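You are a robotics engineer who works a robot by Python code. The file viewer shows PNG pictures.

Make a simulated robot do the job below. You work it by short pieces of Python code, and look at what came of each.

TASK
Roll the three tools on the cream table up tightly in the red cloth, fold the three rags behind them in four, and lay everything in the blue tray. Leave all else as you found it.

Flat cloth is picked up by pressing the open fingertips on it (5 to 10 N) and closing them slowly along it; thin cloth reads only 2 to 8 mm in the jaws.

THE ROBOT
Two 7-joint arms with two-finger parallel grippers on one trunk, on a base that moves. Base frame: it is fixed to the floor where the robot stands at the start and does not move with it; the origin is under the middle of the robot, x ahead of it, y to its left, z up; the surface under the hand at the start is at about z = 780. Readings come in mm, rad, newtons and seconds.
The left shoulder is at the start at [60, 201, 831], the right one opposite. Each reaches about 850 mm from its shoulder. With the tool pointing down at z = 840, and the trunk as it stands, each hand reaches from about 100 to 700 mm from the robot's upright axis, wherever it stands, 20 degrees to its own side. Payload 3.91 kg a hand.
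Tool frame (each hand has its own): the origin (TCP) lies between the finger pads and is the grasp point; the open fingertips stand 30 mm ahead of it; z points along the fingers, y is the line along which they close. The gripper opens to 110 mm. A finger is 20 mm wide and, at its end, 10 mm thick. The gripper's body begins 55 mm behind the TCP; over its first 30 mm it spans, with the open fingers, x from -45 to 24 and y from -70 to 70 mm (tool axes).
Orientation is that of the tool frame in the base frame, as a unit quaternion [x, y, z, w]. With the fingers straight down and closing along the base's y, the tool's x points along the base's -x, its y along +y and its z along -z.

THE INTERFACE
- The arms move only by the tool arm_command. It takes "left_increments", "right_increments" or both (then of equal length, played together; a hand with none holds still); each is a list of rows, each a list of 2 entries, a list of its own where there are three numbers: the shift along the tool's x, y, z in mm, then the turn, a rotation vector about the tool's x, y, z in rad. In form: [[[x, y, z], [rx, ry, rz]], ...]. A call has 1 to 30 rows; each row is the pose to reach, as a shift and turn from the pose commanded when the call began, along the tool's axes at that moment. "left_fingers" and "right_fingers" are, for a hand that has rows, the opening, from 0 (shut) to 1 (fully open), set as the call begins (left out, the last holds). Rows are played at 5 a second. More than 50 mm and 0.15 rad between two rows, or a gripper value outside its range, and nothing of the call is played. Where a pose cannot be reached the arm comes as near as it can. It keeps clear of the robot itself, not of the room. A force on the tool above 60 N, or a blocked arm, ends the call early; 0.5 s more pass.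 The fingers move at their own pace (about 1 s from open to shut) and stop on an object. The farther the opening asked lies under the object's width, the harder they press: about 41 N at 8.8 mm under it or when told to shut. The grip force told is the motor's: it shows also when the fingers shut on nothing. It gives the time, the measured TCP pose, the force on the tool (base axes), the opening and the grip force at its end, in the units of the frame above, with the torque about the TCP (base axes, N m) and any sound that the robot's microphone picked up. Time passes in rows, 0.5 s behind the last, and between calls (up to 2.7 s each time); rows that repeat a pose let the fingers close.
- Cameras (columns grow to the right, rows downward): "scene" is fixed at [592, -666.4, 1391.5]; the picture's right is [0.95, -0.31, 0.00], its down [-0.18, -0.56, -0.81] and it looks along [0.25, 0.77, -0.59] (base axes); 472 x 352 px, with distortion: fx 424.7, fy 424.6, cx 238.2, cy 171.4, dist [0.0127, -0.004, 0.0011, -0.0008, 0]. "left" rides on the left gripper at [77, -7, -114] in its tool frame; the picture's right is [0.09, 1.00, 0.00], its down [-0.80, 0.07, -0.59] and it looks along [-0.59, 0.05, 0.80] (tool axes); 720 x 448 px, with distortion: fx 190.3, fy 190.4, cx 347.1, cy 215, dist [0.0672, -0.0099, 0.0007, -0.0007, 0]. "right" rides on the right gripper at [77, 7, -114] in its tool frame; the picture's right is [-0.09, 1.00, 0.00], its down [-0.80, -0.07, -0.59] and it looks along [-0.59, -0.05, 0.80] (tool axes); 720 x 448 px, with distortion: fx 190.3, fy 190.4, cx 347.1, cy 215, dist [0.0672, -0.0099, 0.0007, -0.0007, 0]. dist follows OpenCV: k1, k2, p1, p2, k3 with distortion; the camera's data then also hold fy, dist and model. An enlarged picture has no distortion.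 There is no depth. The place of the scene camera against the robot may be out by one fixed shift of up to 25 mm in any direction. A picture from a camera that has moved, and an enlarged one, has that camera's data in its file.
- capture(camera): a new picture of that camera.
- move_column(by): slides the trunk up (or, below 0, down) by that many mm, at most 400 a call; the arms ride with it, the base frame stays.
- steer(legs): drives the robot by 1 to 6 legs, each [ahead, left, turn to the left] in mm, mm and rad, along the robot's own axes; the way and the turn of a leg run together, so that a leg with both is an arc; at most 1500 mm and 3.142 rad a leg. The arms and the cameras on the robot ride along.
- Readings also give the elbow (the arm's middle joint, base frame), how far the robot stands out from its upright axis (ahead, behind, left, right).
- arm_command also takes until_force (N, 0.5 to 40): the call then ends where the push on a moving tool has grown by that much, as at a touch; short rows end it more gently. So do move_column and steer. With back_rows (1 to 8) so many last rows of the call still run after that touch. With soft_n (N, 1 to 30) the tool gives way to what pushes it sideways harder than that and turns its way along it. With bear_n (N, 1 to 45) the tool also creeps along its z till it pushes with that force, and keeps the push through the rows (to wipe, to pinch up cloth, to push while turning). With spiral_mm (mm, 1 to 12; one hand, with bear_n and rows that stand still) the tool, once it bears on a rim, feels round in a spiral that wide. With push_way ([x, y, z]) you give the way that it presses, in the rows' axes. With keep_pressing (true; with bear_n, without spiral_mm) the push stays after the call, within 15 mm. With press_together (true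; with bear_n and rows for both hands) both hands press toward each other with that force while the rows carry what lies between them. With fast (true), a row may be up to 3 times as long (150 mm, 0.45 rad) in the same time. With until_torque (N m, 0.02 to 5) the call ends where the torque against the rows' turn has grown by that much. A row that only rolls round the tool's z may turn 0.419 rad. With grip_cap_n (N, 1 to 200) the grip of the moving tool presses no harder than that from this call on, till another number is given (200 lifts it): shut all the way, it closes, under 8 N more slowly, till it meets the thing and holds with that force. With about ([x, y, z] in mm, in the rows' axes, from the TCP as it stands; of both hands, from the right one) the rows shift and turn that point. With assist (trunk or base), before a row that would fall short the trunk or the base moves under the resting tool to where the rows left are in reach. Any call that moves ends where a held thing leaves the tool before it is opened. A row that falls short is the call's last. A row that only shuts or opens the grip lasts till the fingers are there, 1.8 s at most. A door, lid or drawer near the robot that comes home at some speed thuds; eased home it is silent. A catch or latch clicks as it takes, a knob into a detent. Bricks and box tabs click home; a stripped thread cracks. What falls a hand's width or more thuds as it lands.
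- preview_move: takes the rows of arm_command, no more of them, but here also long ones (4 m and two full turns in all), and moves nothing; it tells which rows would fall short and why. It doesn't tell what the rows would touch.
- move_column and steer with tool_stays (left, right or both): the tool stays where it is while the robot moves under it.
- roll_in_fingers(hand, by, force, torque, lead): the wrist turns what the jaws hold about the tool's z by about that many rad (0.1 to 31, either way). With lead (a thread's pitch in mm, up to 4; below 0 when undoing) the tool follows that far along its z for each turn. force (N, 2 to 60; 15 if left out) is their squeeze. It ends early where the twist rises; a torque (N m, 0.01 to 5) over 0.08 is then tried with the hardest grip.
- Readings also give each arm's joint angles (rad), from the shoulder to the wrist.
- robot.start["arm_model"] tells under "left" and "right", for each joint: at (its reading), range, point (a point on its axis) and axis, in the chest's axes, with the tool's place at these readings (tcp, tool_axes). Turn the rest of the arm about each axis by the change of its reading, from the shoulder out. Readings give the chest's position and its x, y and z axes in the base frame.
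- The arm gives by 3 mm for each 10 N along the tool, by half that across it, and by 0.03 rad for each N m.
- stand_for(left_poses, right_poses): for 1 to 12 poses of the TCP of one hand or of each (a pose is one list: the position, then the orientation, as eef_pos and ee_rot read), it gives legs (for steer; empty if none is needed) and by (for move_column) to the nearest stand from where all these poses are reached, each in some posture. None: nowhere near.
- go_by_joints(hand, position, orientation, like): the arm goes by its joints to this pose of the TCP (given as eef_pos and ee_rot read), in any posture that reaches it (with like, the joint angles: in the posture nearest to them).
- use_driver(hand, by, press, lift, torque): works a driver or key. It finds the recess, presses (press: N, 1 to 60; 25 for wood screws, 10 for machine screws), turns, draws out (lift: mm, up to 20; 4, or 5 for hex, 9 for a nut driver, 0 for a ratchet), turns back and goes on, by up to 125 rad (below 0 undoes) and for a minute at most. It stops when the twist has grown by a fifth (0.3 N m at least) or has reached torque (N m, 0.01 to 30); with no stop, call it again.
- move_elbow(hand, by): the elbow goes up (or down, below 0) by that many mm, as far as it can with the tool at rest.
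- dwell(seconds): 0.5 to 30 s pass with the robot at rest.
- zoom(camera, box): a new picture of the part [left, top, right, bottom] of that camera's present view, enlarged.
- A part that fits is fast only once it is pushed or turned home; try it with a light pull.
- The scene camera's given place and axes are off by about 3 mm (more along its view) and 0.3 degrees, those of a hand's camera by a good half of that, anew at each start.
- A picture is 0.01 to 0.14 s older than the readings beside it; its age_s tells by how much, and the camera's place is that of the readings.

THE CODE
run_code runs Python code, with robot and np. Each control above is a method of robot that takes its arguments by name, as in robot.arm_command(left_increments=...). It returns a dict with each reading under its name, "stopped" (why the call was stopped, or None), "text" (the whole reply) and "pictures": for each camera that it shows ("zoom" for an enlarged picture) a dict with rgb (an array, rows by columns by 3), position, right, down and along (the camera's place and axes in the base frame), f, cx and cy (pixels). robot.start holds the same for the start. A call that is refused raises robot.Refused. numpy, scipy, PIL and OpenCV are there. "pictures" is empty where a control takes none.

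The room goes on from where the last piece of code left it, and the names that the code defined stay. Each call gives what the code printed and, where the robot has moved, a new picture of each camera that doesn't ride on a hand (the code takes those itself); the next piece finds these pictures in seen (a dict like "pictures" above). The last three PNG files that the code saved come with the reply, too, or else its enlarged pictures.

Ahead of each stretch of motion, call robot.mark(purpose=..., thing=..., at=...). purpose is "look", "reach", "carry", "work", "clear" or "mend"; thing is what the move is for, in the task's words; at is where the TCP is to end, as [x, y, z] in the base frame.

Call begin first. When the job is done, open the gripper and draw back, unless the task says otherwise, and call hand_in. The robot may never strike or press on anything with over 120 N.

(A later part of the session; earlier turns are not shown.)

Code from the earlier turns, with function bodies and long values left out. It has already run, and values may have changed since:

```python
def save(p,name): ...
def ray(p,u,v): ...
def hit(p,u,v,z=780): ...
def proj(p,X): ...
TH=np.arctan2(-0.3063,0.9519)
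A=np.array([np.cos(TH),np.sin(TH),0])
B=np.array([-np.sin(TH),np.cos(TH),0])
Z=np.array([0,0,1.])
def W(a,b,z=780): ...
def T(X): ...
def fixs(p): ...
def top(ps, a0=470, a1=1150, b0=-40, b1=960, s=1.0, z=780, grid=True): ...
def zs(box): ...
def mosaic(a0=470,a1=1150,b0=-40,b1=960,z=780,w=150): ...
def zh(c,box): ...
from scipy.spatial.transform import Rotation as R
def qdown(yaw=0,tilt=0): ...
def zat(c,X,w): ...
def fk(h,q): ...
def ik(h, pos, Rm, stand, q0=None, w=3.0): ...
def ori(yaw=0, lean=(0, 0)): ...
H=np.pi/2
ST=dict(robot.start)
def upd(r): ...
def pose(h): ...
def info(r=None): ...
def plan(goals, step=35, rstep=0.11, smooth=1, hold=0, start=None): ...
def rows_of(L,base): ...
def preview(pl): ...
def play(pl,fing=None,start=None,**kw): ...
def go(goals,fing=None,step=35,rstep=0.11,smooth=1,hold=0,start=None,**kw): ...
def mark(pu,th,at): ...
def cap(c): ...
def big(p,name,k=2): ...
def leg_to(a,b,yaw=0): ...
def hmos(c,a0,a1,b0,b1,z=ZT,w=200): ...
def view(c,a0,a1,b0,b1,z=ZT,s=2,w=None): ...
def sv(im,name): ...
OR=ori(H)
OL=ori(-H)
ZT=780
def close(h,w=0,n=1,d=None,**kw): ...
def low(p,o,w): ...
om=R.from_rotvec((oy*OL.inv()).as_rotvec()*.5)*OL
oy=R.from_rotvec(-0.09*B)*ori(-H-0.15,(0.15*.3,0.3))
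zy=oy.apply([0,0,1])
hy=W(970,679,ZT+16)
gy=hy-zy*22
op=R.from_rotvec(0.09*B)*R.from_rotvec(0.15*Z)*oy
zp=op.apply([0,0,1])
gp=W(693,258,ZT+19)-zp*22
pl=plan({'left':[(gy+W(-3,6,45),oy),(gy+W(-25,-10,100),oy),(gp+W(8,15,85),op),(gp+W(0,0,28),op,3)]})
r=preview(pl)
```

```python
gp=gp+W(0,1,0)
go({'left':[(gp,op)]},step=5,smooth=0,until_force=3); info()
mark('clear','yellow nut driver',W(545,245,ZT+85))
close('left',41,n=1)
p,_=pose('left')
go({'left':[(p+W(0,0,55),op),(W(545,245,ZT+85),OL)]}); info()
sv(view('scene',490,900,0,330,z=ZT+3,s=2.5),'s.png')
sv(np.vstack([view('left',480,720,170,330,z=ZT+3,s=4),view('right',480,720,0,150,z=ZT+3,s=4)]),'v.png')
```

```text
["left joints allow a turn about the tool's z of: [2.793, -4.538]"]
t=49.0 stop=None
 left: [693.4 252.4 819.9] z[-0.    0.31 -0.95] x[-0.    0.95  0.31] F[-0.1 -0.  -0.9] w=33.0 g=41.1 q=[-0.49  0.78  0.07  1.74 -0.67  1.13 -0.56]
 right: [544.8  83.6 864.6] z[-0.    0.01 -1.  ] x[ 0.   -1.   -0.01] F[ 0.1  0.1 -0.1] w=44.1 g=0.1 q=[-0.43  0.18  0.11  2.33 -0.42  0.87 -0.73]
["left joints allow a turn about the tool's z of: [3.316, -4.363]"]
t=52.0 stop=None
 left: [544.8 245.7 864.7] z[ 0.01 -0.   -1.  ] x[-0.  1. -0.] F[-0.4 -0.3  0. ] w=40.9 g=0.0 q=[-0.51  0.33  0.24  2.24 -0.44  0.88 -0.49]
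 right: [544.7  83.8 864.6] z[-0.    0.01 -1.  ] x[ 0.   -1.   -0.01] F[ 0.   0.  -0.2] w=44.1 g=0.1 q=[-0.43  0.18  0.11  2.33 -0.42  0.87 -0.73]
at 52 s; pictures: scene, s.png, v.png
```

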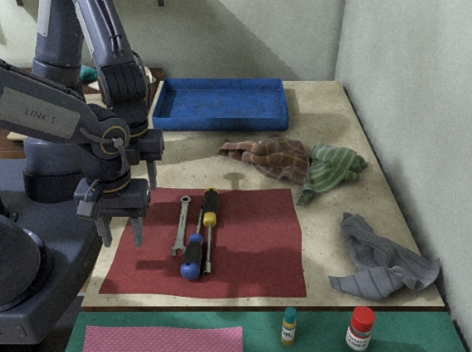

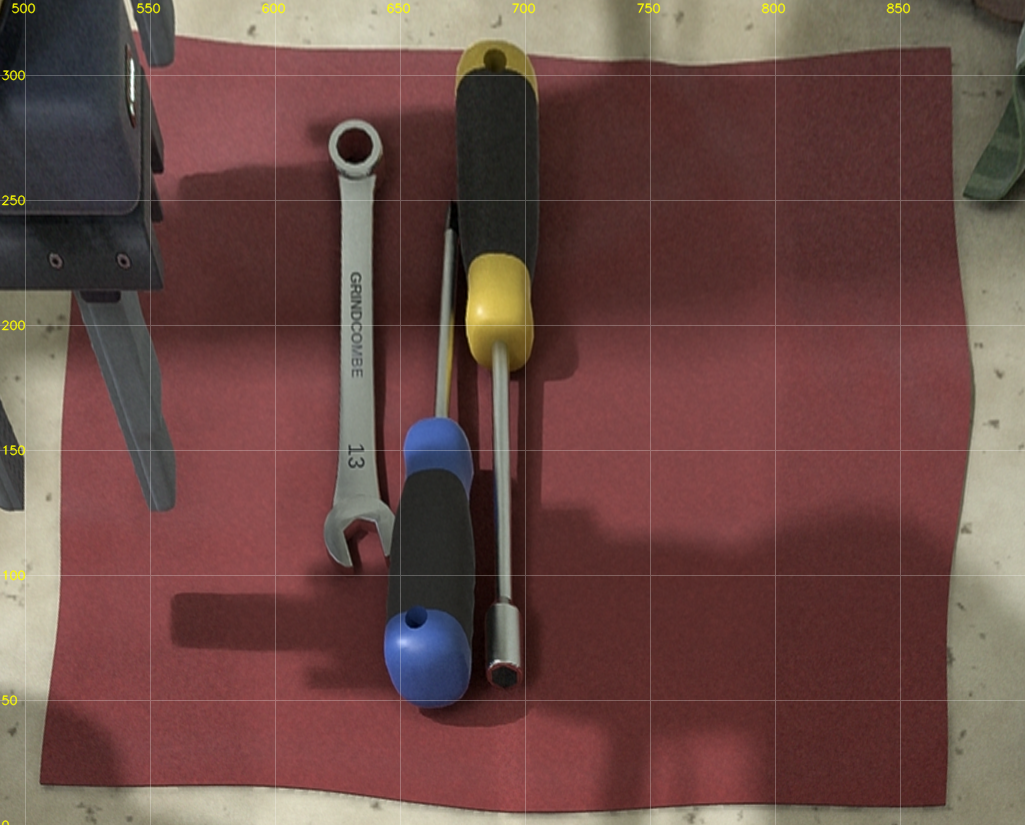

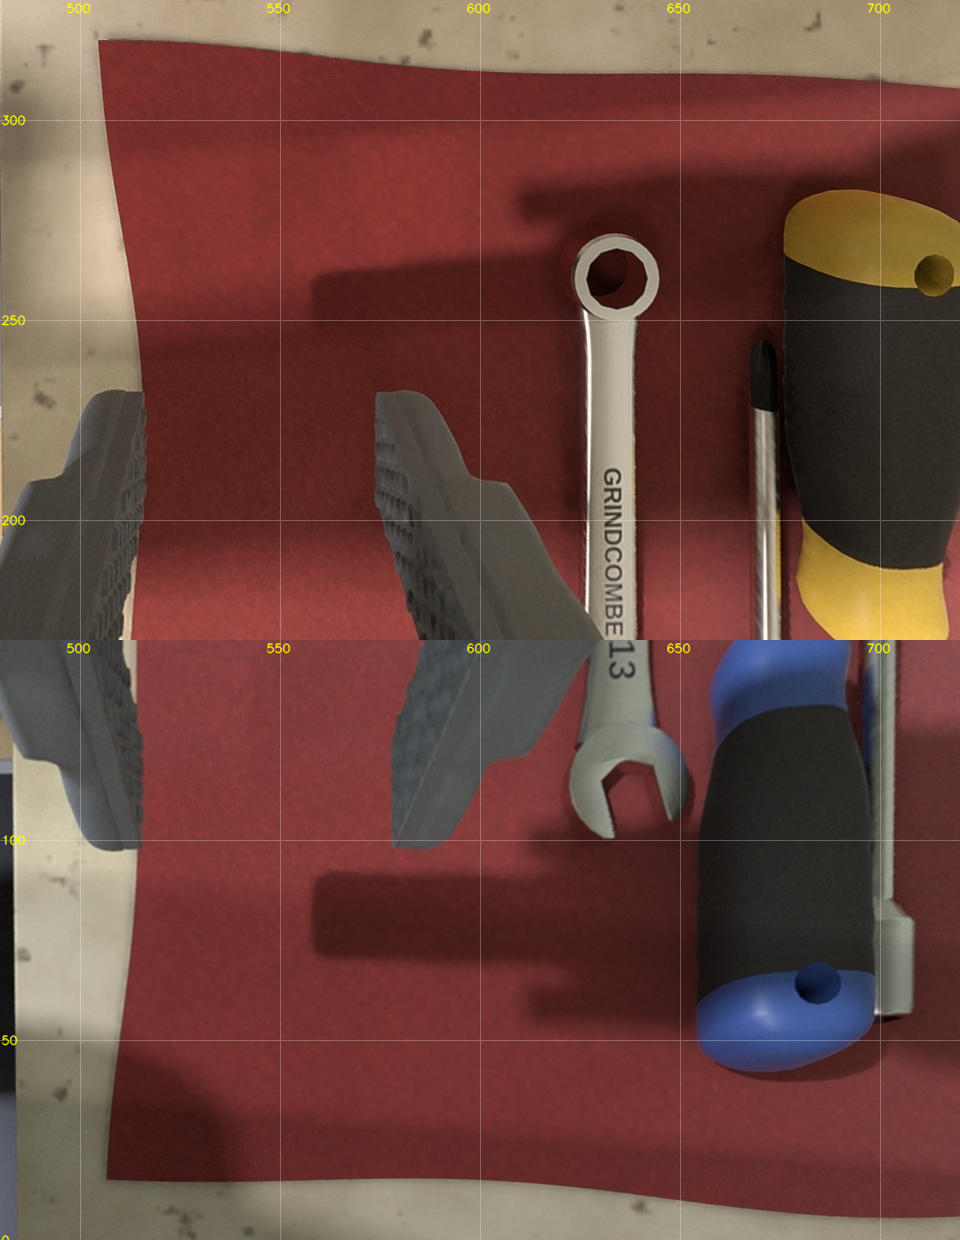

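```python
mark('reach','red cloth',W(543,245,ZT+31))
go({'left':[(W(543,245,ZT+37),OL)],'right':[(W(543,82,ZT+37),OR)]},fing={'left':36,'right':36},step=20); info()
still=[[[0,0,0],[0,0,0]]]
r=upd(robot.arm_command(left_increments=still*4,right_increments=still*4,bear_n=7)); info(); print(r['text'][-600:])
```

```text
["left joints allow a turn about the tool's z of: [3.142, -4.538]", "right joints allow a turn about the tool's z of: [5.236, -2.967]"]
t=54.1 stop=None
 left: [543.  245.  817.4] z[-0.01 -0.   -1.  ] x[-0.  1. -0.] F[-0.4 -0.2  0.1] w=35.9 g=0.0 q=[-0.52  0.46  0.18  2.29 -0.55  0.71 -0.4 ]
 right: [543.9  83.2 816.6] z[ 0.   -0.01 -1.  ] x[-0.01 -1.    0.01] F[ 0.3 -0.   0.1] w=36.1 g=0.0 q=[-0.43  0.32  0.06  2.39 -0.55  0.67 -0.61]
t=55.2 stop=None
 left: [543.  244.7 811.5] z[-0. -0. -1.] x[ 0.  1. -0.] F[ 0.2 -0.8  6.3] w=35.7 g=0.1 q=[-0.52  0.48  0.17  2.3  -0.56  0.68 -0.39]
 right: [543.6  83.3 811.5] z[ 0.   -0.01 -1.  ] x[-0.01 -1.    0.01] F[ 0.4 -1.2 14.9] w=36.1 g=0.0 q=[-0.43  0.34  0.05  2.4  -0.57  0.65 -0.6 ]
force: [0.21, -0.25, 2.85]
right_torque: [0.1, 0.3, 0.01]
right_grip_width: 36.1
right_grasp_force: 0.0
right_joint angles: [-0.429, 0.344, 0.047, 2.395, -0.567, 0.649, -0.599]
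right_elbow: [393.0, -200.0, 1266.0]
left joints allow a turn about the tool's z of: [3.142, -4.538]
right joints allow a turn about the tool's z of: [5.236, -2.967]
trunk travel left (down, up): [-395.0, 195.0]
robot x, y, heading: [319.1, 105.5, -0.315]
stands out: [330.0, 290.0, 310.0, 340.0]
chest position: [320.3, 103.4, 950.6]
chest axes: [[0.951, -0.3093, -0.0007], [0.3093, 0.951, 0.0002], [0.0006, -0.0004, 1.0]]
at 55 s; pictures: scene
```

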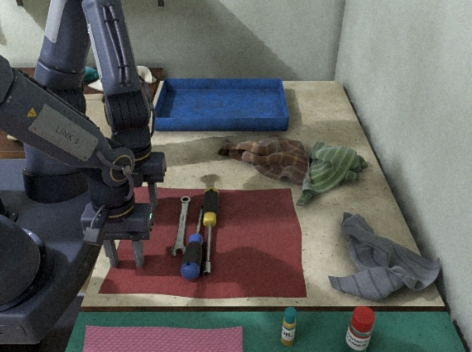

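```python
def pinch(hs,d=None,n=7,F=7,cap_=30):
    a={}
    for h in hs:
        dd=np.zeros(3) if d is None or h not in d else pose(h)[1].inv().apply(d[h])
        a[h+'_increments']=[[[float(v) for v in dd*np.clip((k)/(n-2),0,1)],[0,0,0]] for k in range(n)]; a[h+'_fingers']=0.
    r=upd(robot.arm_command(**a,bear_n=F,grip_cap_n=cap_))
    if r['stopped']: print('STOPPED',r['stopped'])
    return r
mark('work','red cloth',W(555,245,ZT+31))
pinch(['left','right'],{'left':12*A,'right':12*A}); info()
def hz(c,name,box=(230,90,470,260),k=1.5):
    big(zh(c,box),name,k)
hz('left','l.png'); hz('right','r.png')
big(zs([70,170,250,305]),'s.png',2)
```

```text
t=58.5 stop=None
 left: [554.2 244.7 811.5] z[-0.01 -0.   -1.  ] x[ 0.  1. -0.] F[-1.6 -0.7  5.9] w=2.3 g=25.6 q=[-0.5   0.49  0.17  2.26 -0.56  0.7  -0.43]
 right: [555.3  83.8 811.5] z[-0.  0. -1.] x[ 0. -1. -0.] F[-1.5  1.3  9.8] w=5.9 g=27.1 q=[-0.4   0.36  0.05  2.36 -0.56  0.66 -0.64]
at 59 s; pictures: scene, l.png, r.png, s.png
```

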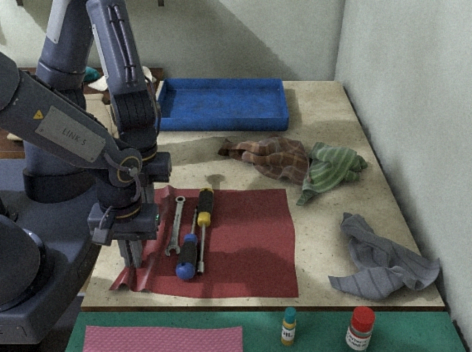

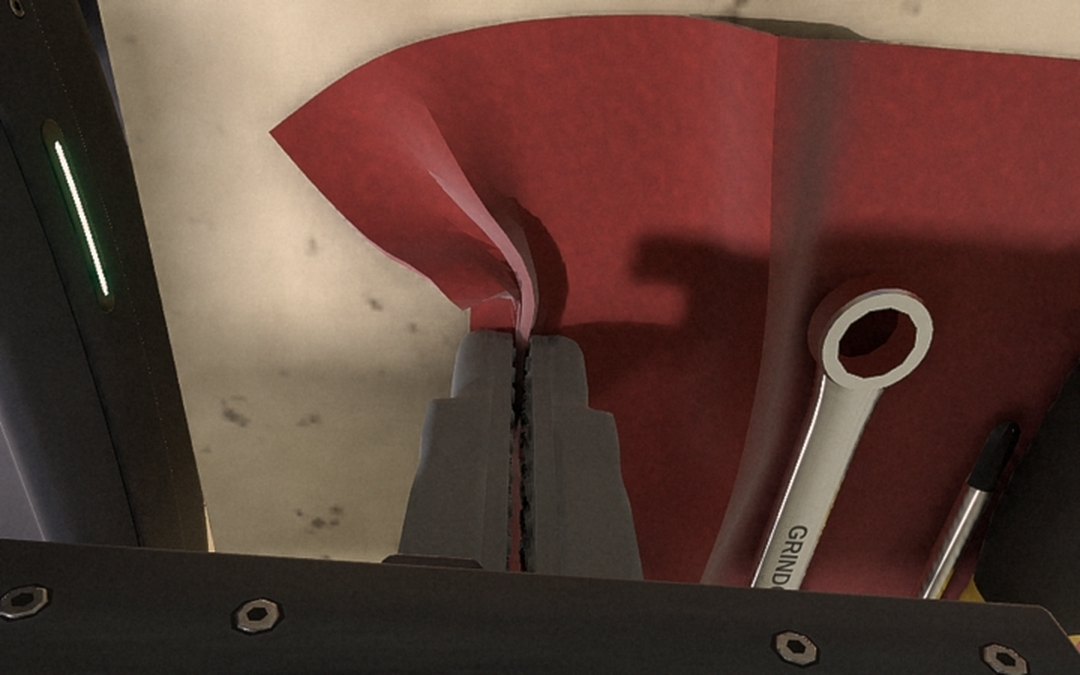

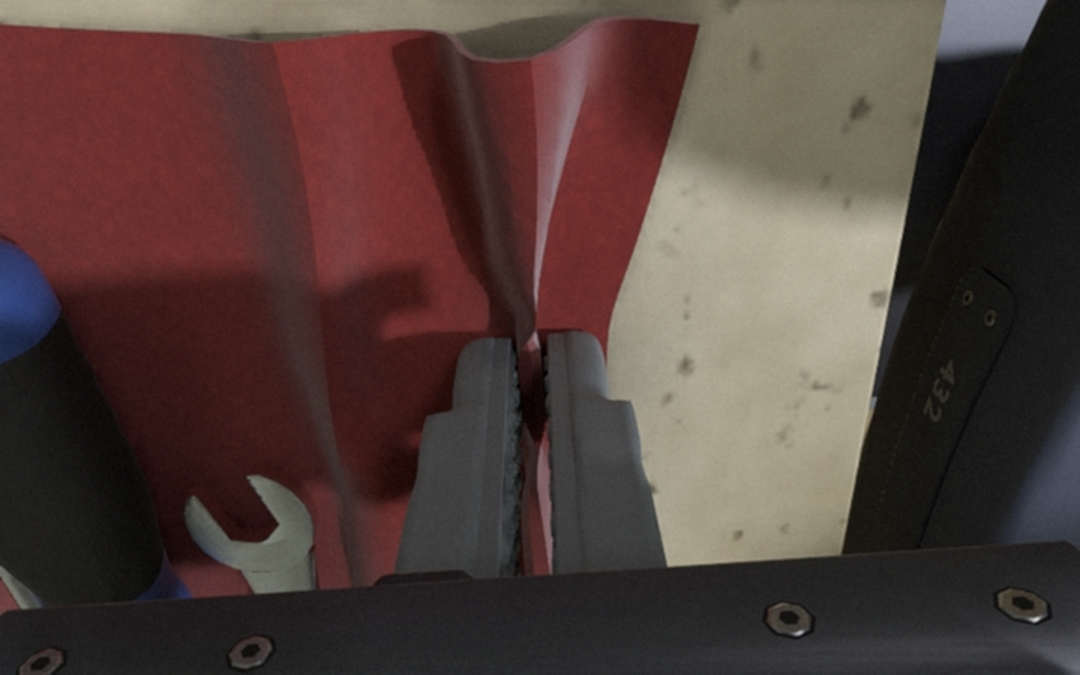

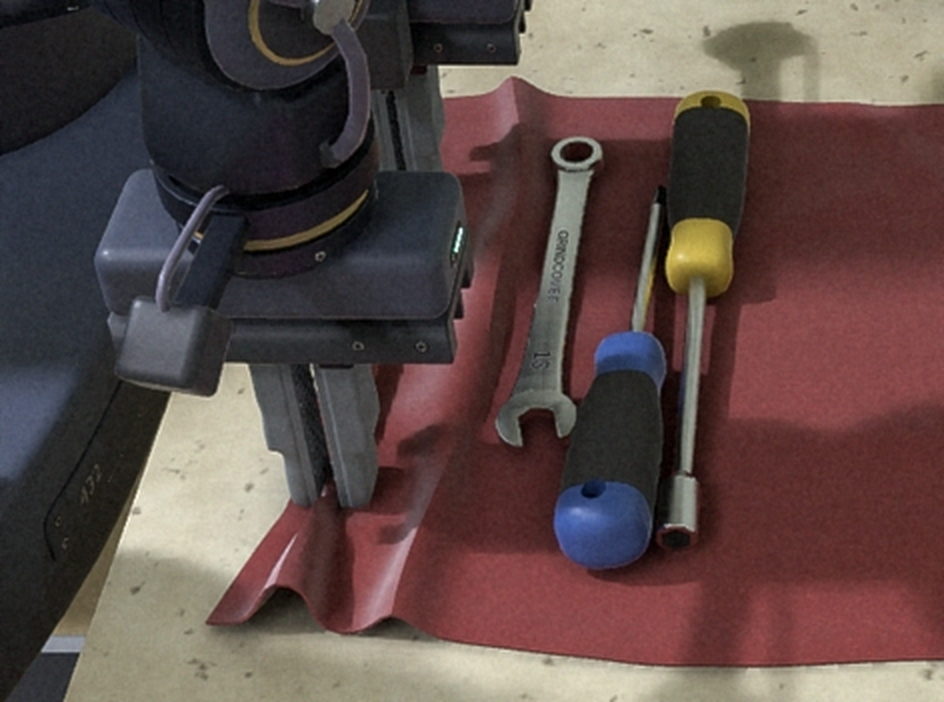

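```python
def tp(h,a,b,z,l=0,lb=0,e=30):
    o=ori(-H if h=='left' else H,(l,lb)); return (W(a,b,ZT+z)-e*o.apply([0,0,1]),o)
BL,BR=245,84
def both(L,bl=None,br=None,e=30):
    return {'left':[tp('left',x[0],bl or BL,x[1],x[2],e=e)+tuple(x[3:]) for x in L],'right':[tp('right',x[0],br or BR,x[1],x[2],e=e)+tuple(x[3:]) for x in L]}
g=both([(560,22,0),(580,55,0),(620,78,-0.05),(660,78,-0.2),(690,60,-0.4)])
mark('work','red cloth',g['left'][-1][0])
pl=plan(g,step=18); preview(pl); play(pl); info()
hz('left','l.png',(200,60,520,260)); hz('right','r.png',(200,60,520,260))
big(zs([110,170,290,305]),'s.png',2)
```

```text
preview: every row is in reach
["left joints allow a turn about the tool's z of: [2.618, -5.061]", "right joints allow a turn about the tool's z of: [5.236, -2.443]"]
t=62.2 stop=None
 left: [702.2 245.7 866. ] z[-0.39  0.   -0.92] x[-0.  1.  0.] F[-0.2 -0.7  0. ] w=2.1 g=25.7 q=[-0.25  0.78  0.21  1.47 -0.28  1.43 -0.95]
 right: [701.3  83.1 865.9] z[-0.38 -0.   -0.92] x[-0. -1.  0.] F[-1.  -0.3 -0.3] w=5.9 g=26.8 q=[-0.21  0.69  0.08  1.54 -0.26  1.4  -1.1 ]
at 62 s; pictures: scene, l.png, r.png, s.png
```

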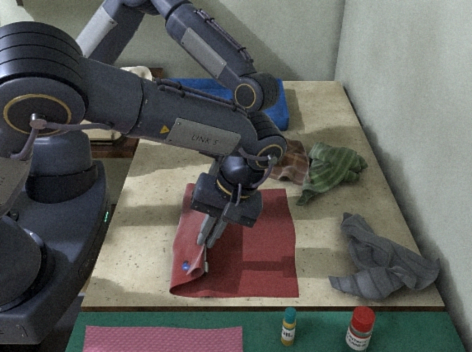

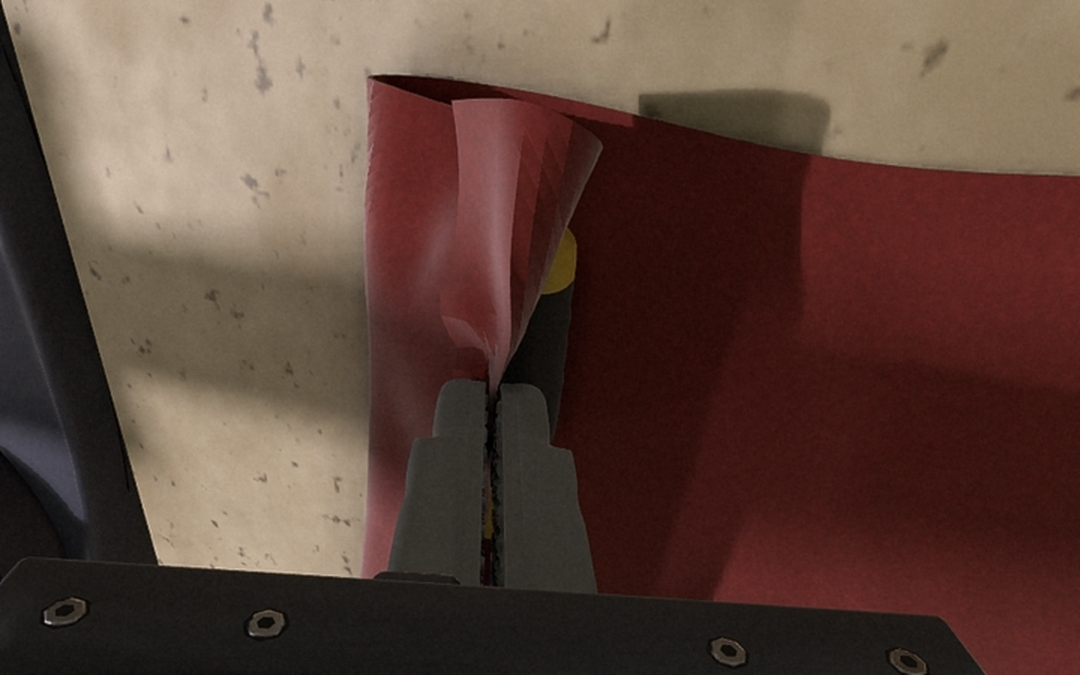

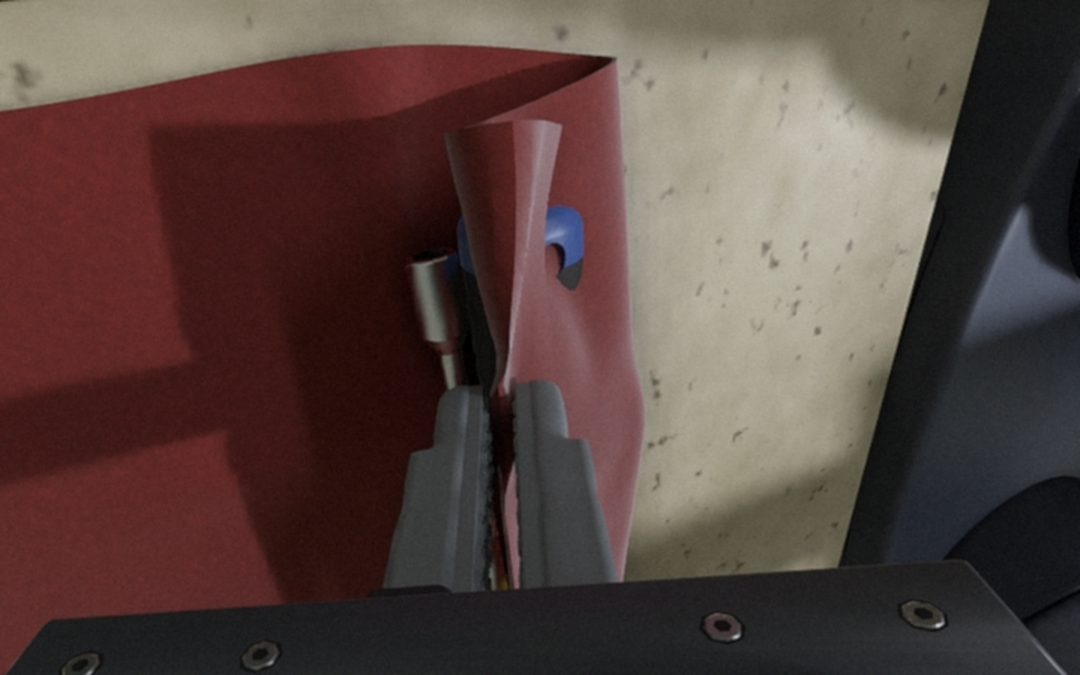

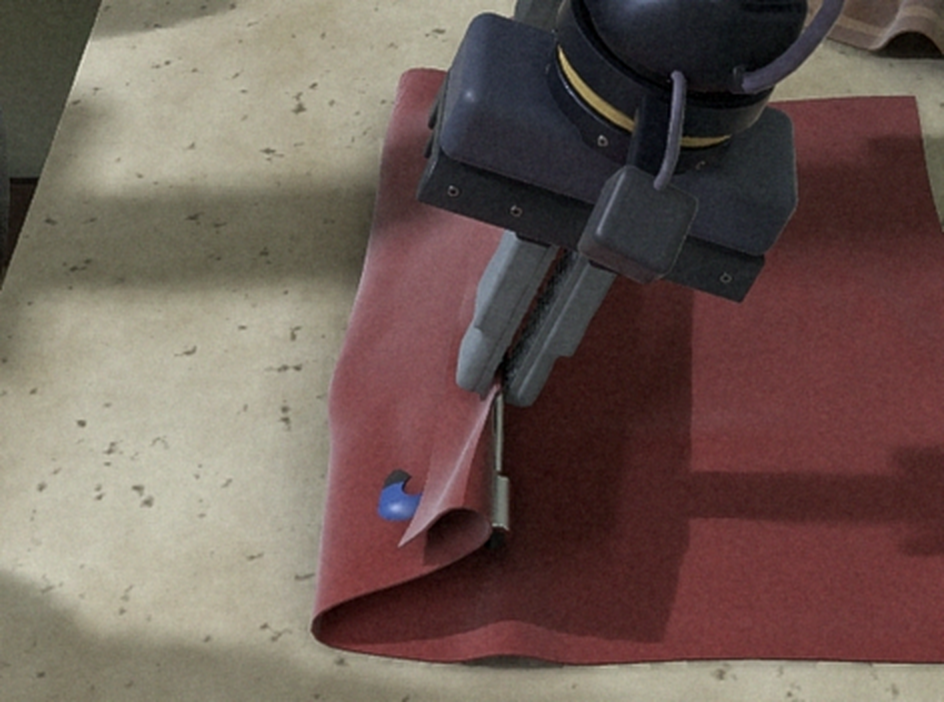

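```python
g=both([(714,40,-0.6),(728,22,-0.72),(732,14,-0.75)])
mark('work','red cloth',g['left'][-1][0])
pl=plan(g,step=14); preview(pl); play(pl); info()
hz('left','l.png',(200,60,520,260)); hz('right','r.png',(200,60,520,260))
big(zs([130,170,310,305]),'s.png',2)
```

```text
preview: every row is in reach
["left joints allow a turn about the tool's z of: [2.269, -4.538]", "right joints allow a turn about the tool's z of: [4.887, -2.094]"]
t=64.1 stop=None
 left: [752.8 244.5 816.1] z[-0.68 -0.   -0.73] x[ 0.  1. -0.] F[-0.4 -0.3  0.2] w=2.1 g=25.1 q=[-0.18  1.18  0.19  0.95 -0.2   1.83 -1.07]
 right: [752.7  83.3 816.3] z[-0.68  0.   -0.73] x[-0. -1.  0.] F[-1.8 -1.6 -0.4] w=5.9 g=26.4 q=[-0.13  1.1   0.07  1.03 -0.19  1.81 -1.21]
at 64 s; pictures: scene, l.png, r.png, s.png
```

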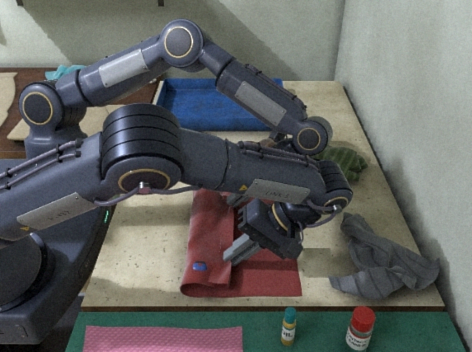

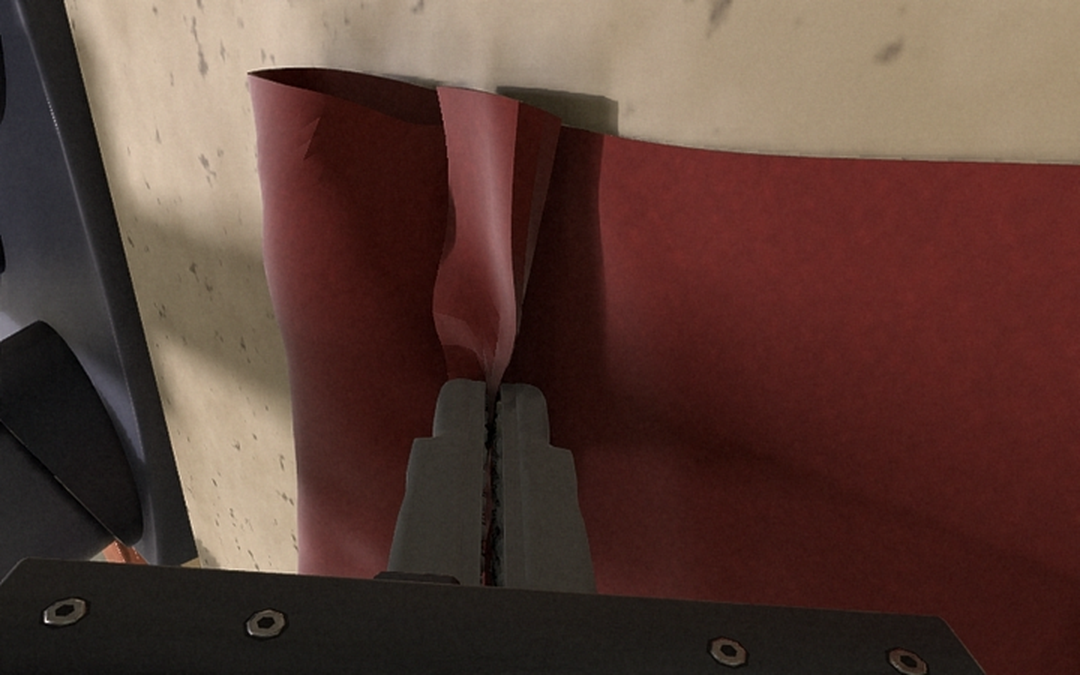

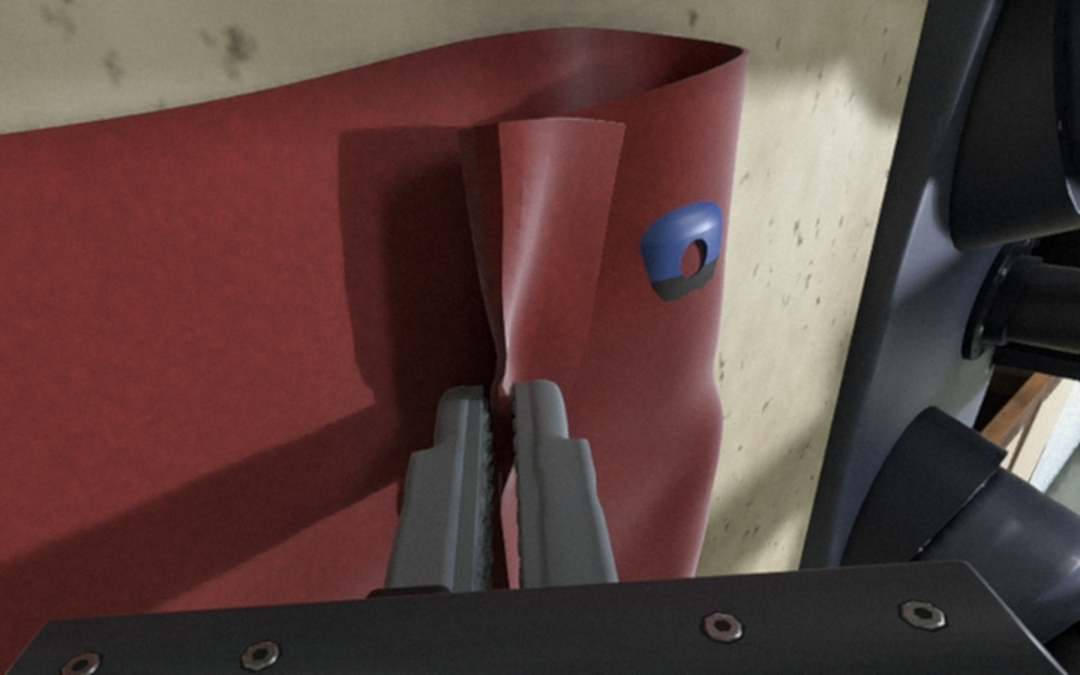

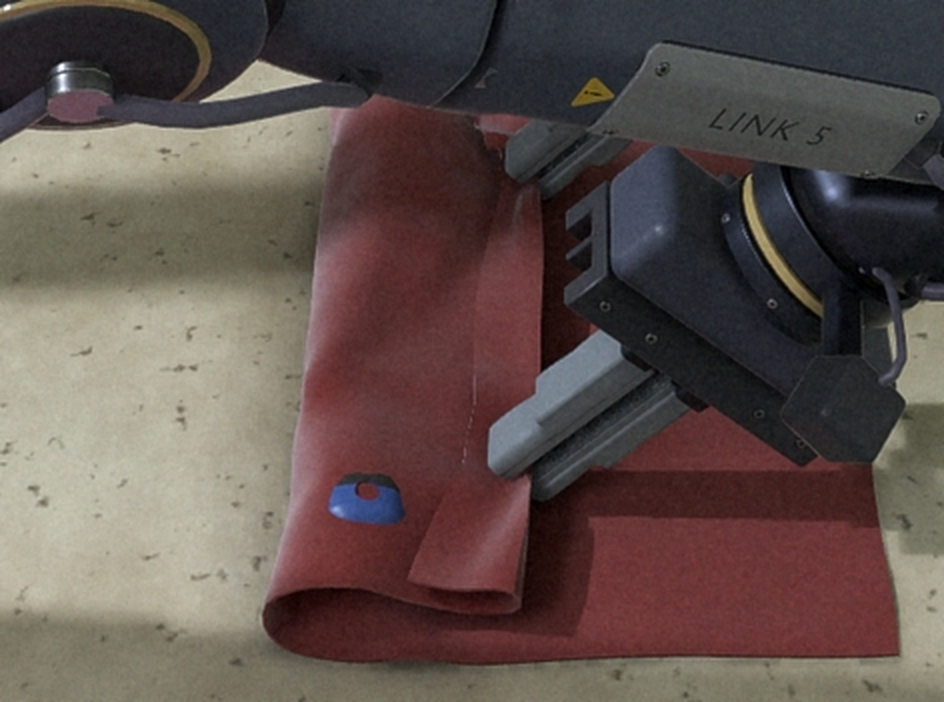

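```python
mark('clear','red cloth',W(690,230,ZT+100))
g=both([(738,22,-0.75),(750,40,-0.7)]); go(g,fing={'left':16,'right':16},step=8,smooth=0,grip_cap_n=200)
BL,BR=232,88
g=both([(725,66,-0.35),(680,68,0.15)])
mark('reach','red cloth with the tools',g['left'][-1][0])
go(g,fing={'left':100,'right':100}); info()
def look3(zl=ZT+15,a0=600,a1=800):
    sv(np.vstack([view('left',a0,a1,185,335,z=zl,s=3.5),view('right',a0,a1,-10,135,z=zl,s=3.5)]),'v.png')
    big(zs([130,170,310,305]),'s.png',2)
look3()
```

```text
["left joints allow a turn about the tool's z of: [2.094, -4.538]", "right joints allow a turn about the tool's z of: [4.712, -2.094]"]
["left joints allow a turn about the tool's z of: [2.618, -5.061]", "right joints allow a turn about the tool's z of: [5.236, -2.443]"]
t=68.1 stop=None
 left: [675.1 233.1 878.1] z[ 0.15 -0.   -0.99] x[ 0.  1. -0.] F[-0.3 -0.3  0.3] w=100.2 g=0.0 q=[-0.46  0.49  0.13  1.92 -0.58  0.88 -0.61]
 right: [674.8  87.9 877.3] z[ 0.15 -0.   -0.99] x[-0.01 -1.    0.  ] F[0.6 0.3 0.1] w=100.4 g=0.0 q=[-0.37  0.37  0.04  2.01 -0.54  0.84 -0.81]
at 68 s; pictures: scene, v.png, s.png
```

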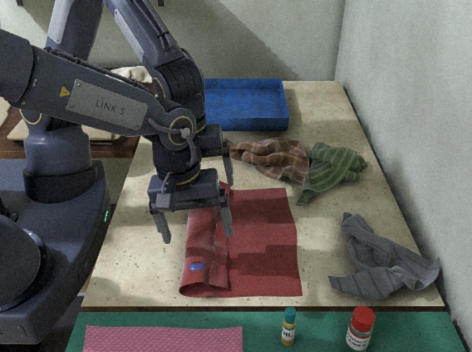

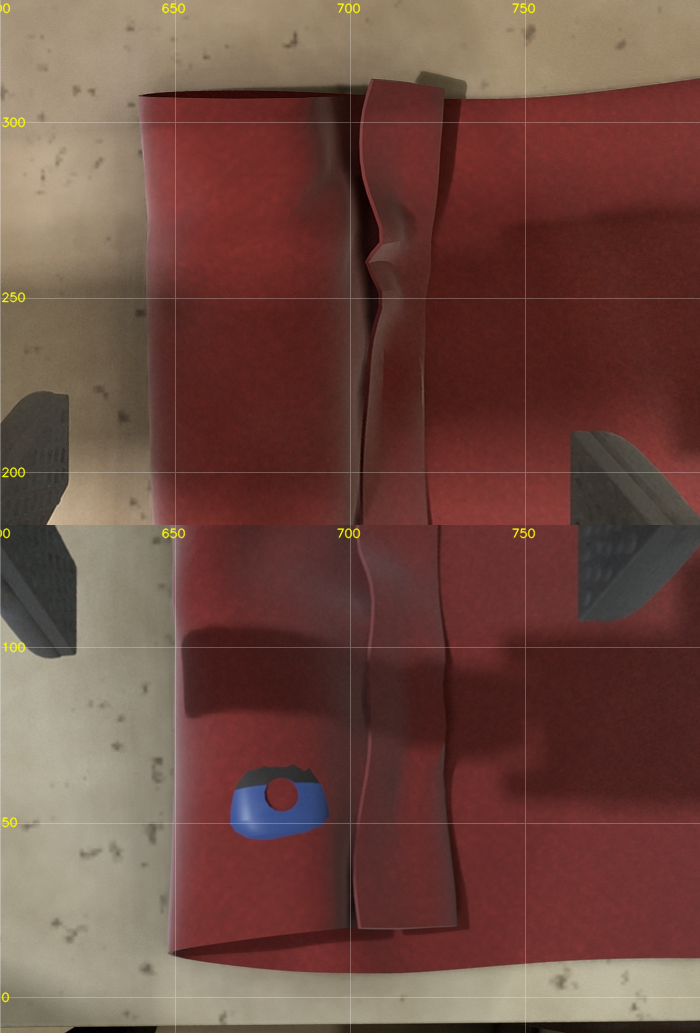

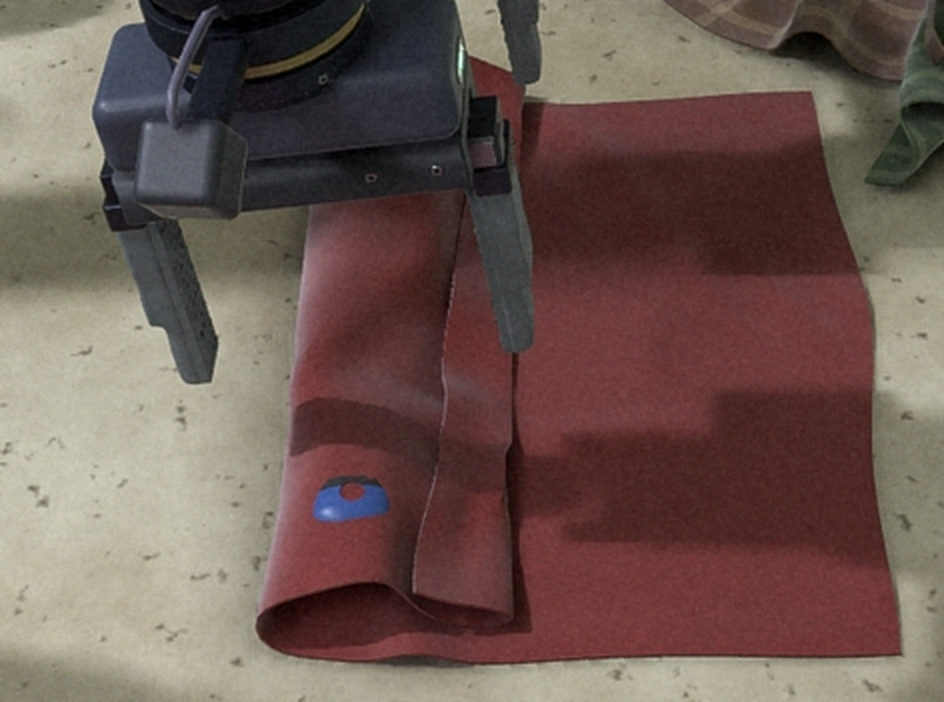

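```python
BL,BR=234,82
def two(aL,aR,z,l=0,n=1): return (tp('left',aL,BL,z,l)+(n,),tp('right',aR,BR,z,l)+(n,))
def G(L): return {'left':[x[0] for x in L],'right':[x[1] for x in L]}
g=G([two(676,670,55,0.03,3),two(676,670,41,0,2)])
mark('reach','red cloth with the tools',g['left'][-1][0])
go(g,fing={'left':13,'right':13}); info()
def bear(hs,F,n=4,**kw):
    r=upd(robot.arm_command(**{h+'_increments':still*n for h in hs},bear_n=F,**kw))
    if r['stopped']: print('STOPPED',r['stopped'])
    return r
bear(['left','right'],5); info()
look3()
```

```text
["left joints allow a turn about the tool's z of: [2.793, -5.061]", "right joints allow a turn about the tool's z of: [5.236, -2.618]"]
t=69.8 stop=None
 left: [675.9 233.5 850.7] z[ 0. -0. -1.] x[-0.  1. -0.] F[-0.2 -0.4  0.1] w=12.6 g=0.1 q=[-0.39  0.59  0.16  1.85 -0.48  0.95 -0.71]
 right: [669.7  82.4 851.5] z[ 0.  0. -1.] x[ 0. -1. -0.] F[0.4 0.1 0.5] w=13.0 g=0.1 q=[-0.3   0.46  0.05  1.96 -0.46  0.9  -0.91]
t=70.9 stop=None
 left: [675.8 233.3 843.9] z[ 0.  0. -1.] x[-0.  1.  0.] F[-0.5 -0.4  0.2] w=12.6 g=0.1 q=[-0.39  0.61  0.15  1.85 -0.49  0.93 -0.7 ]
 right: [669.5  81.8 844.8] z[ 0.  0. -1.] x[ 0. -1. -0.] F[0.3 0.1 0.3] w=13.0 g=0.0 q=[-0.3   0.47  0.05  1.97 -0.46  0.88 -0.91]
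at 71 s; pictures: scene, v.png, s.png
```

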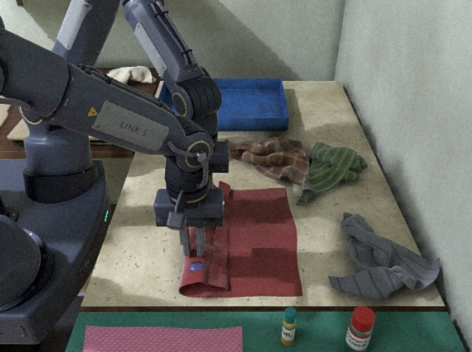

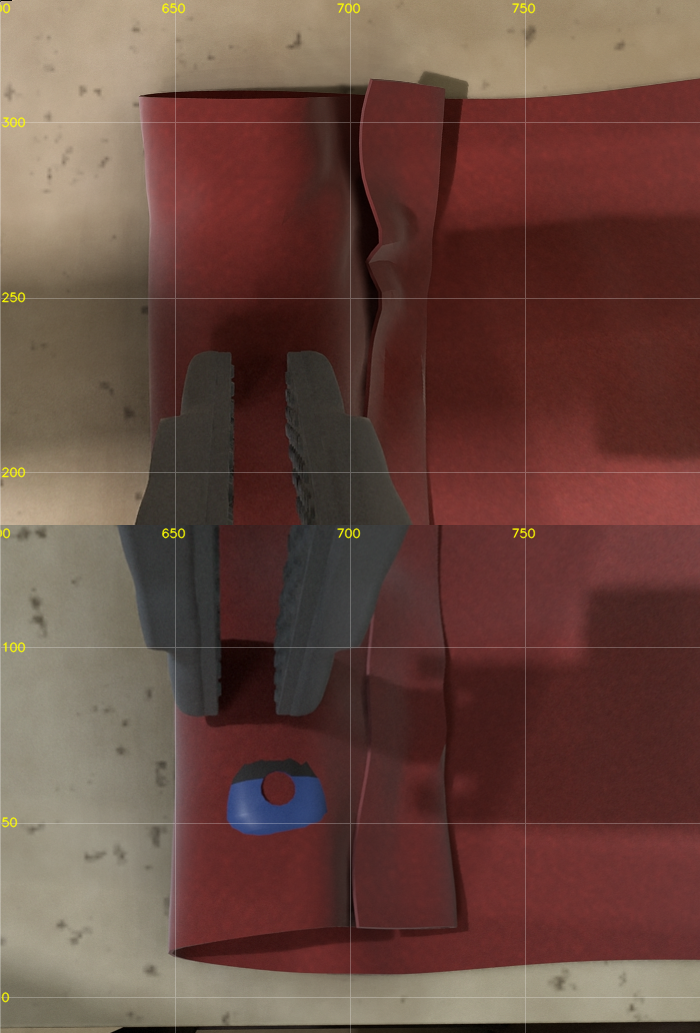

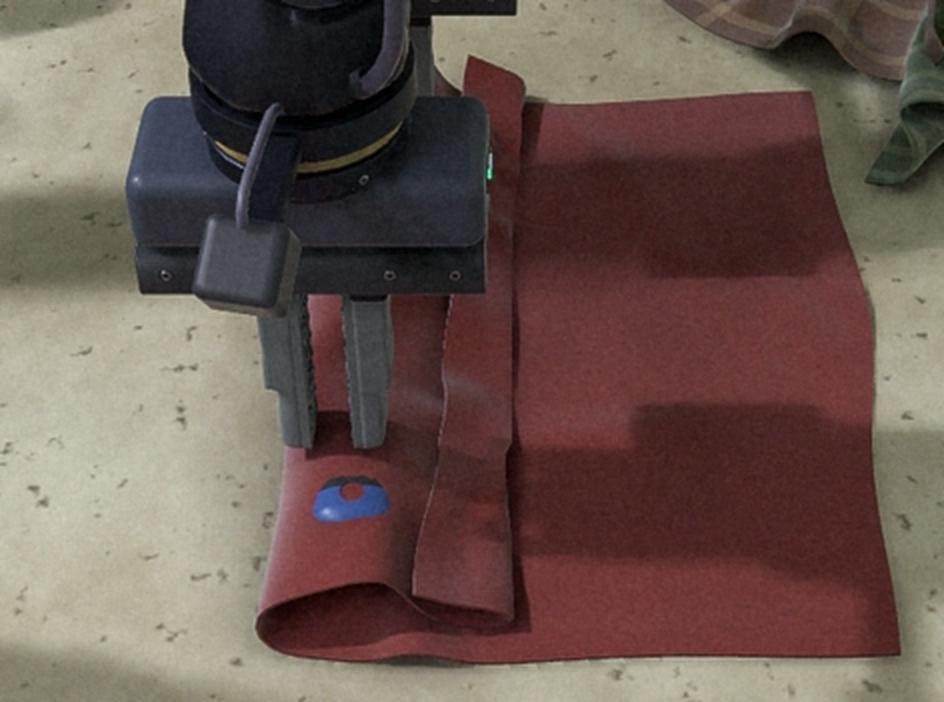

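```python
def stroke(d,F=5,pre=2,st=5,hs=('left','right'),dz=None):
    n=int(np.ceil(max(d.values())/st)); a={}
    for h in hs:
        o=pose(h)[1].inv()
        a[h+'_increments']=still*pre+[[[float(v) for v in o.apply(A*d[h]*k/n+(Z*dz(k/n) if dz else 0))],[0,0,0]] for k in range(1,n+1)]
    r=upd(robot.arm_command(**a,bear_n=F))
    if r['stopped']: print('STOPPED',r['stopped'])
    return r
mark('work','red cloth with the tools',W(746,234,ZT+63))
stroke({'left':66,'right':66},pre=3); info(); look3(a0=630,a1=830)
```

```text
t=74.7 stop=None
 left: [742.  233.2 840.6] z[ 0.  0. -1.] x[-0.01  1.    0.  ] F[-1.4 -0.1  4.8] w=12.6 g=0.6 q=[-0.33  0.73  0.14  1.62 -0.49  1.01 -0.81]
 right: [736.   82.4 841.2] z[ 0.  0. -1.] x[ 0. -1. -0.] F[-1.2 -0.2  4.9] w=13.2 g=0.8 q=[-0.24  0.61  0.05  1.73 -0.45  0.96 -1.  ]
at 75 s; pictures: scene, v.png, s.png
```

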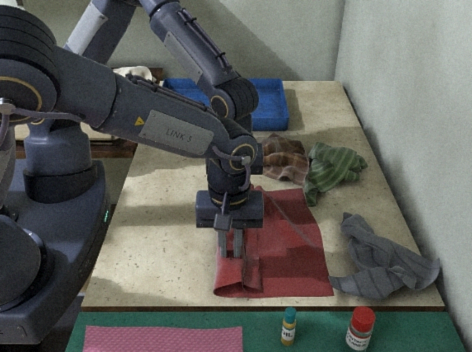

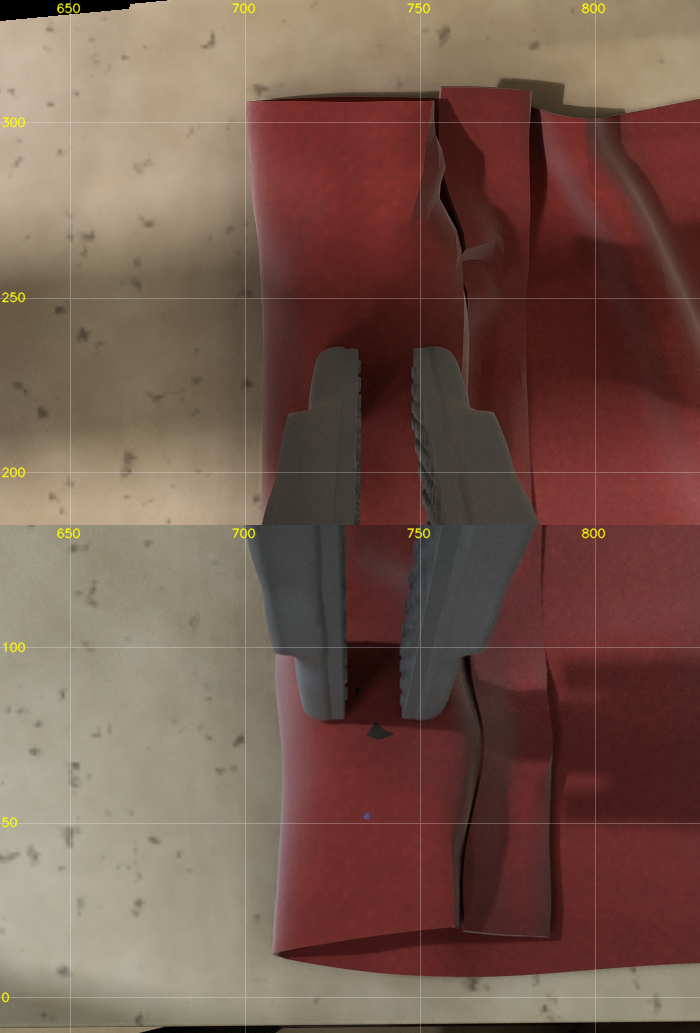

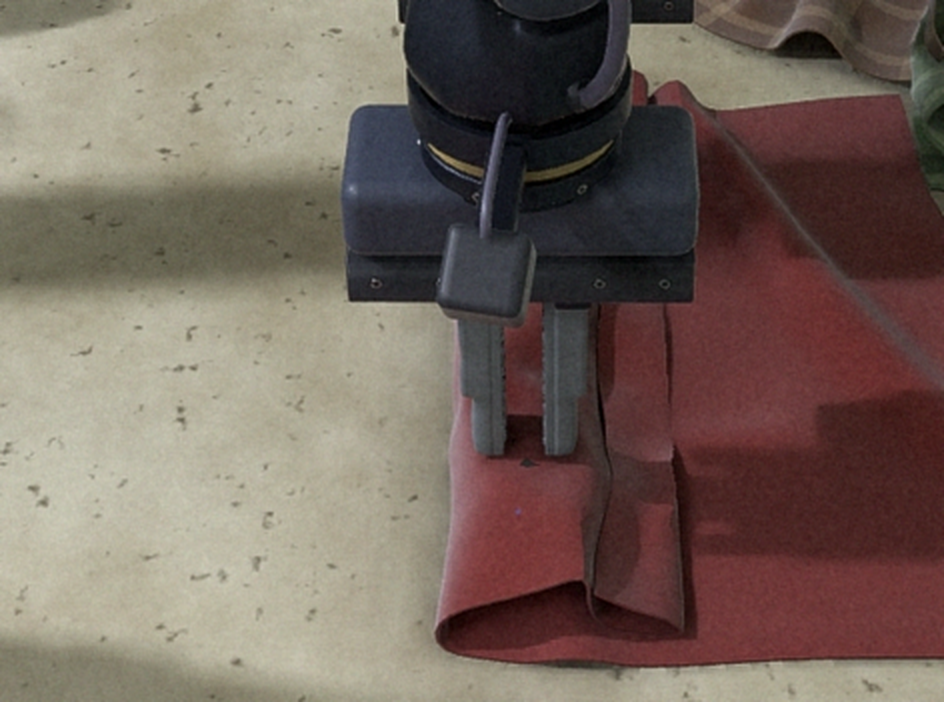

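```python
def stand():
    x,y,h=ST['robot x, y, heading']; t=T([x,y,0]); return (t[0],t[1],h-TH,ST['chest position'][2])
def sweep(h,a,b,z,cz,sg,a_st=None):
    st=list(stand()); st[3]=cz
    if a_st: st[0]=a_st
    q=np.array(ST[h+'_joint angles']); last=0; m6=9
    for l in np.arange(0,1.45,0.1)*sg:
        p,o=tp(h,a,b,z,l,e=16); q2,e,_=ik(h,p,o.as_matrix(),st,q)
        if e>1.5: break
        q=q2; last=l; m6=min(m6,abs(q[5]))
    return f'{last:+.1f}(q4 {q[3]:.1f} q5 {q[4]:.1f} m6 {m6:.1f})'
for cz in(950,1040,1130):
    for a in(660,700,740):
        print(cz,a,'L',sweep('left',a,230,45,cz,-1),sweep('left',a,230,45,cz,1),'R',sweep('right',a,90,45,cz,-1),sweep('right',a,90,45,cz,1))
```

```text
950 660 L -1.0(q4 1.2 q5 -0.1 m6 0.9) +1.4(q4 2.5 q5 -2.2 m6 0.5) R -1.0(q4 1.3 q5 -0.1 m6 0.9) +1.0(q4 2.6 q5 -2.4 m6 0.4)
950 700 L -0.9(q4 1.0 q5 -0.1 m6 1.0) +1.4(q4 2.4 q5 -2.3 m6 0.5) R -0.9(q4 1.1 q5 -0.1 m6 0.9) +1.4(q4 2.5 q5 -2.6 m6 0.4)
950 740 L -0.8(q4 0.8 q5 -0.2 m6 1.0) +1.4(q4 2.3 q5 -2.4 m6 0.4) R -0.8(q4 1.0 q5 -0.2 m6 1.0) +1.4(q4 2.4 q5 -2.8 m6 0.3)
1040 660 L -1.2(q4 1.0 q5 -0.0 m6 0.7) +1.4(q4 2.3 q5 1.1 m6 0.0) R -1.2(q4 1.1 q5 -0.1 m6 0.6) +1.4(q4 2.4 q5 0.9 m6 0.1)
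1040 700 L -1.0(q4 0.9 q5 -0.2 m6 0.7) +1.4(q4 2.2 q5 0.9 m6 0.1) R -1.0(q4 1.0 q5 -0.2 m6 0.7) +1.4(q4 2.3 q5 0.8 m6 0.0)
1040 740 L -0.9(q4 0.7 q5 -0.2 m6 0.8) +1.4(q4 2.1 q5 0.8 m6 0.0) R -0.9(q4 0.8 q5 -0.2 m6 0.7) +1.4(q4 2.3 q5 0.7 m6 0.1)
1130 660 L -1.2(q4 0.7 q5 -0.2 m6 0.4) +1.4(q4 2.1 q5 1.3 m6 0.1) R -1.2(q4 0.9 q5 -0.2 m6 0.3) +1.4(q4 2.2 q5 1.0 m6 0.1)
1130 700 L -1.0(q4 0.7 q5 -0.2 m6 0.5) +1.4(q4 2.0 q5 1.1 m6 0.0) R -1.1(q4 0.7 q5 -0.2 m6 0.4) +1.4(q4 2.1 q5 0.9 m6 0.1)
1130 740 L -0.9(q4 0.5 q5 -0.2 m6 0.6) +1.4(q4 1.9 q5 1.1 m6 0.1) R -0.9(q4 0.7 q5 -0.3 m6 0.5) +1.4(q4 2.0 q5 0.9 m6 0.0)
at 75 s; pictures: none, as the robot has not moved
```

```python
BL,BR=228,92
mark('mend','red cloth with the tools',W(745,228,ZT+34))
go(G([two(743,742,46,0,2)]),smooth=0)
go(G([two(745,749,46,0,4),two(745,749,20,0,2),two(745,749,4,0,2)]),fing={'left':98,'right':98}); info()
look3(a0=650,a1=850)
```

```text
["left joints allow a turn about the tool's z of: [2.443, -4.887]", "right joints allow a turn about the tool's z of: [5.236, -2.269]"]
["left joints allow a turn about the tool's z of: [2.618, -4.887]", "right joints allow a turn about the tool's z of: [5.061, -2.269]"]
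t=79.1 stop=None
 left: [744.7 227.6 814. ] z[ 0.  0. -1.] x[-0.  1.  0.] F[-0.4 -0.2  0.3] w=97.6 g=0.1 q=[-0.33  0.79  0.13  1.62 -0.51  0.95 -0.79]
 right: [748.7  91.5 814. ] z[ 0.  0. -1.] x[ 0. -1. -0.] F[ 0.6 -0.1  0.1] w=98.3 g=0.2 q=[-0.24  0.69  0.04  1.7  -0.47  0.9  -0.98]
at 79 s; pictures: scene, v.png, s.png
```

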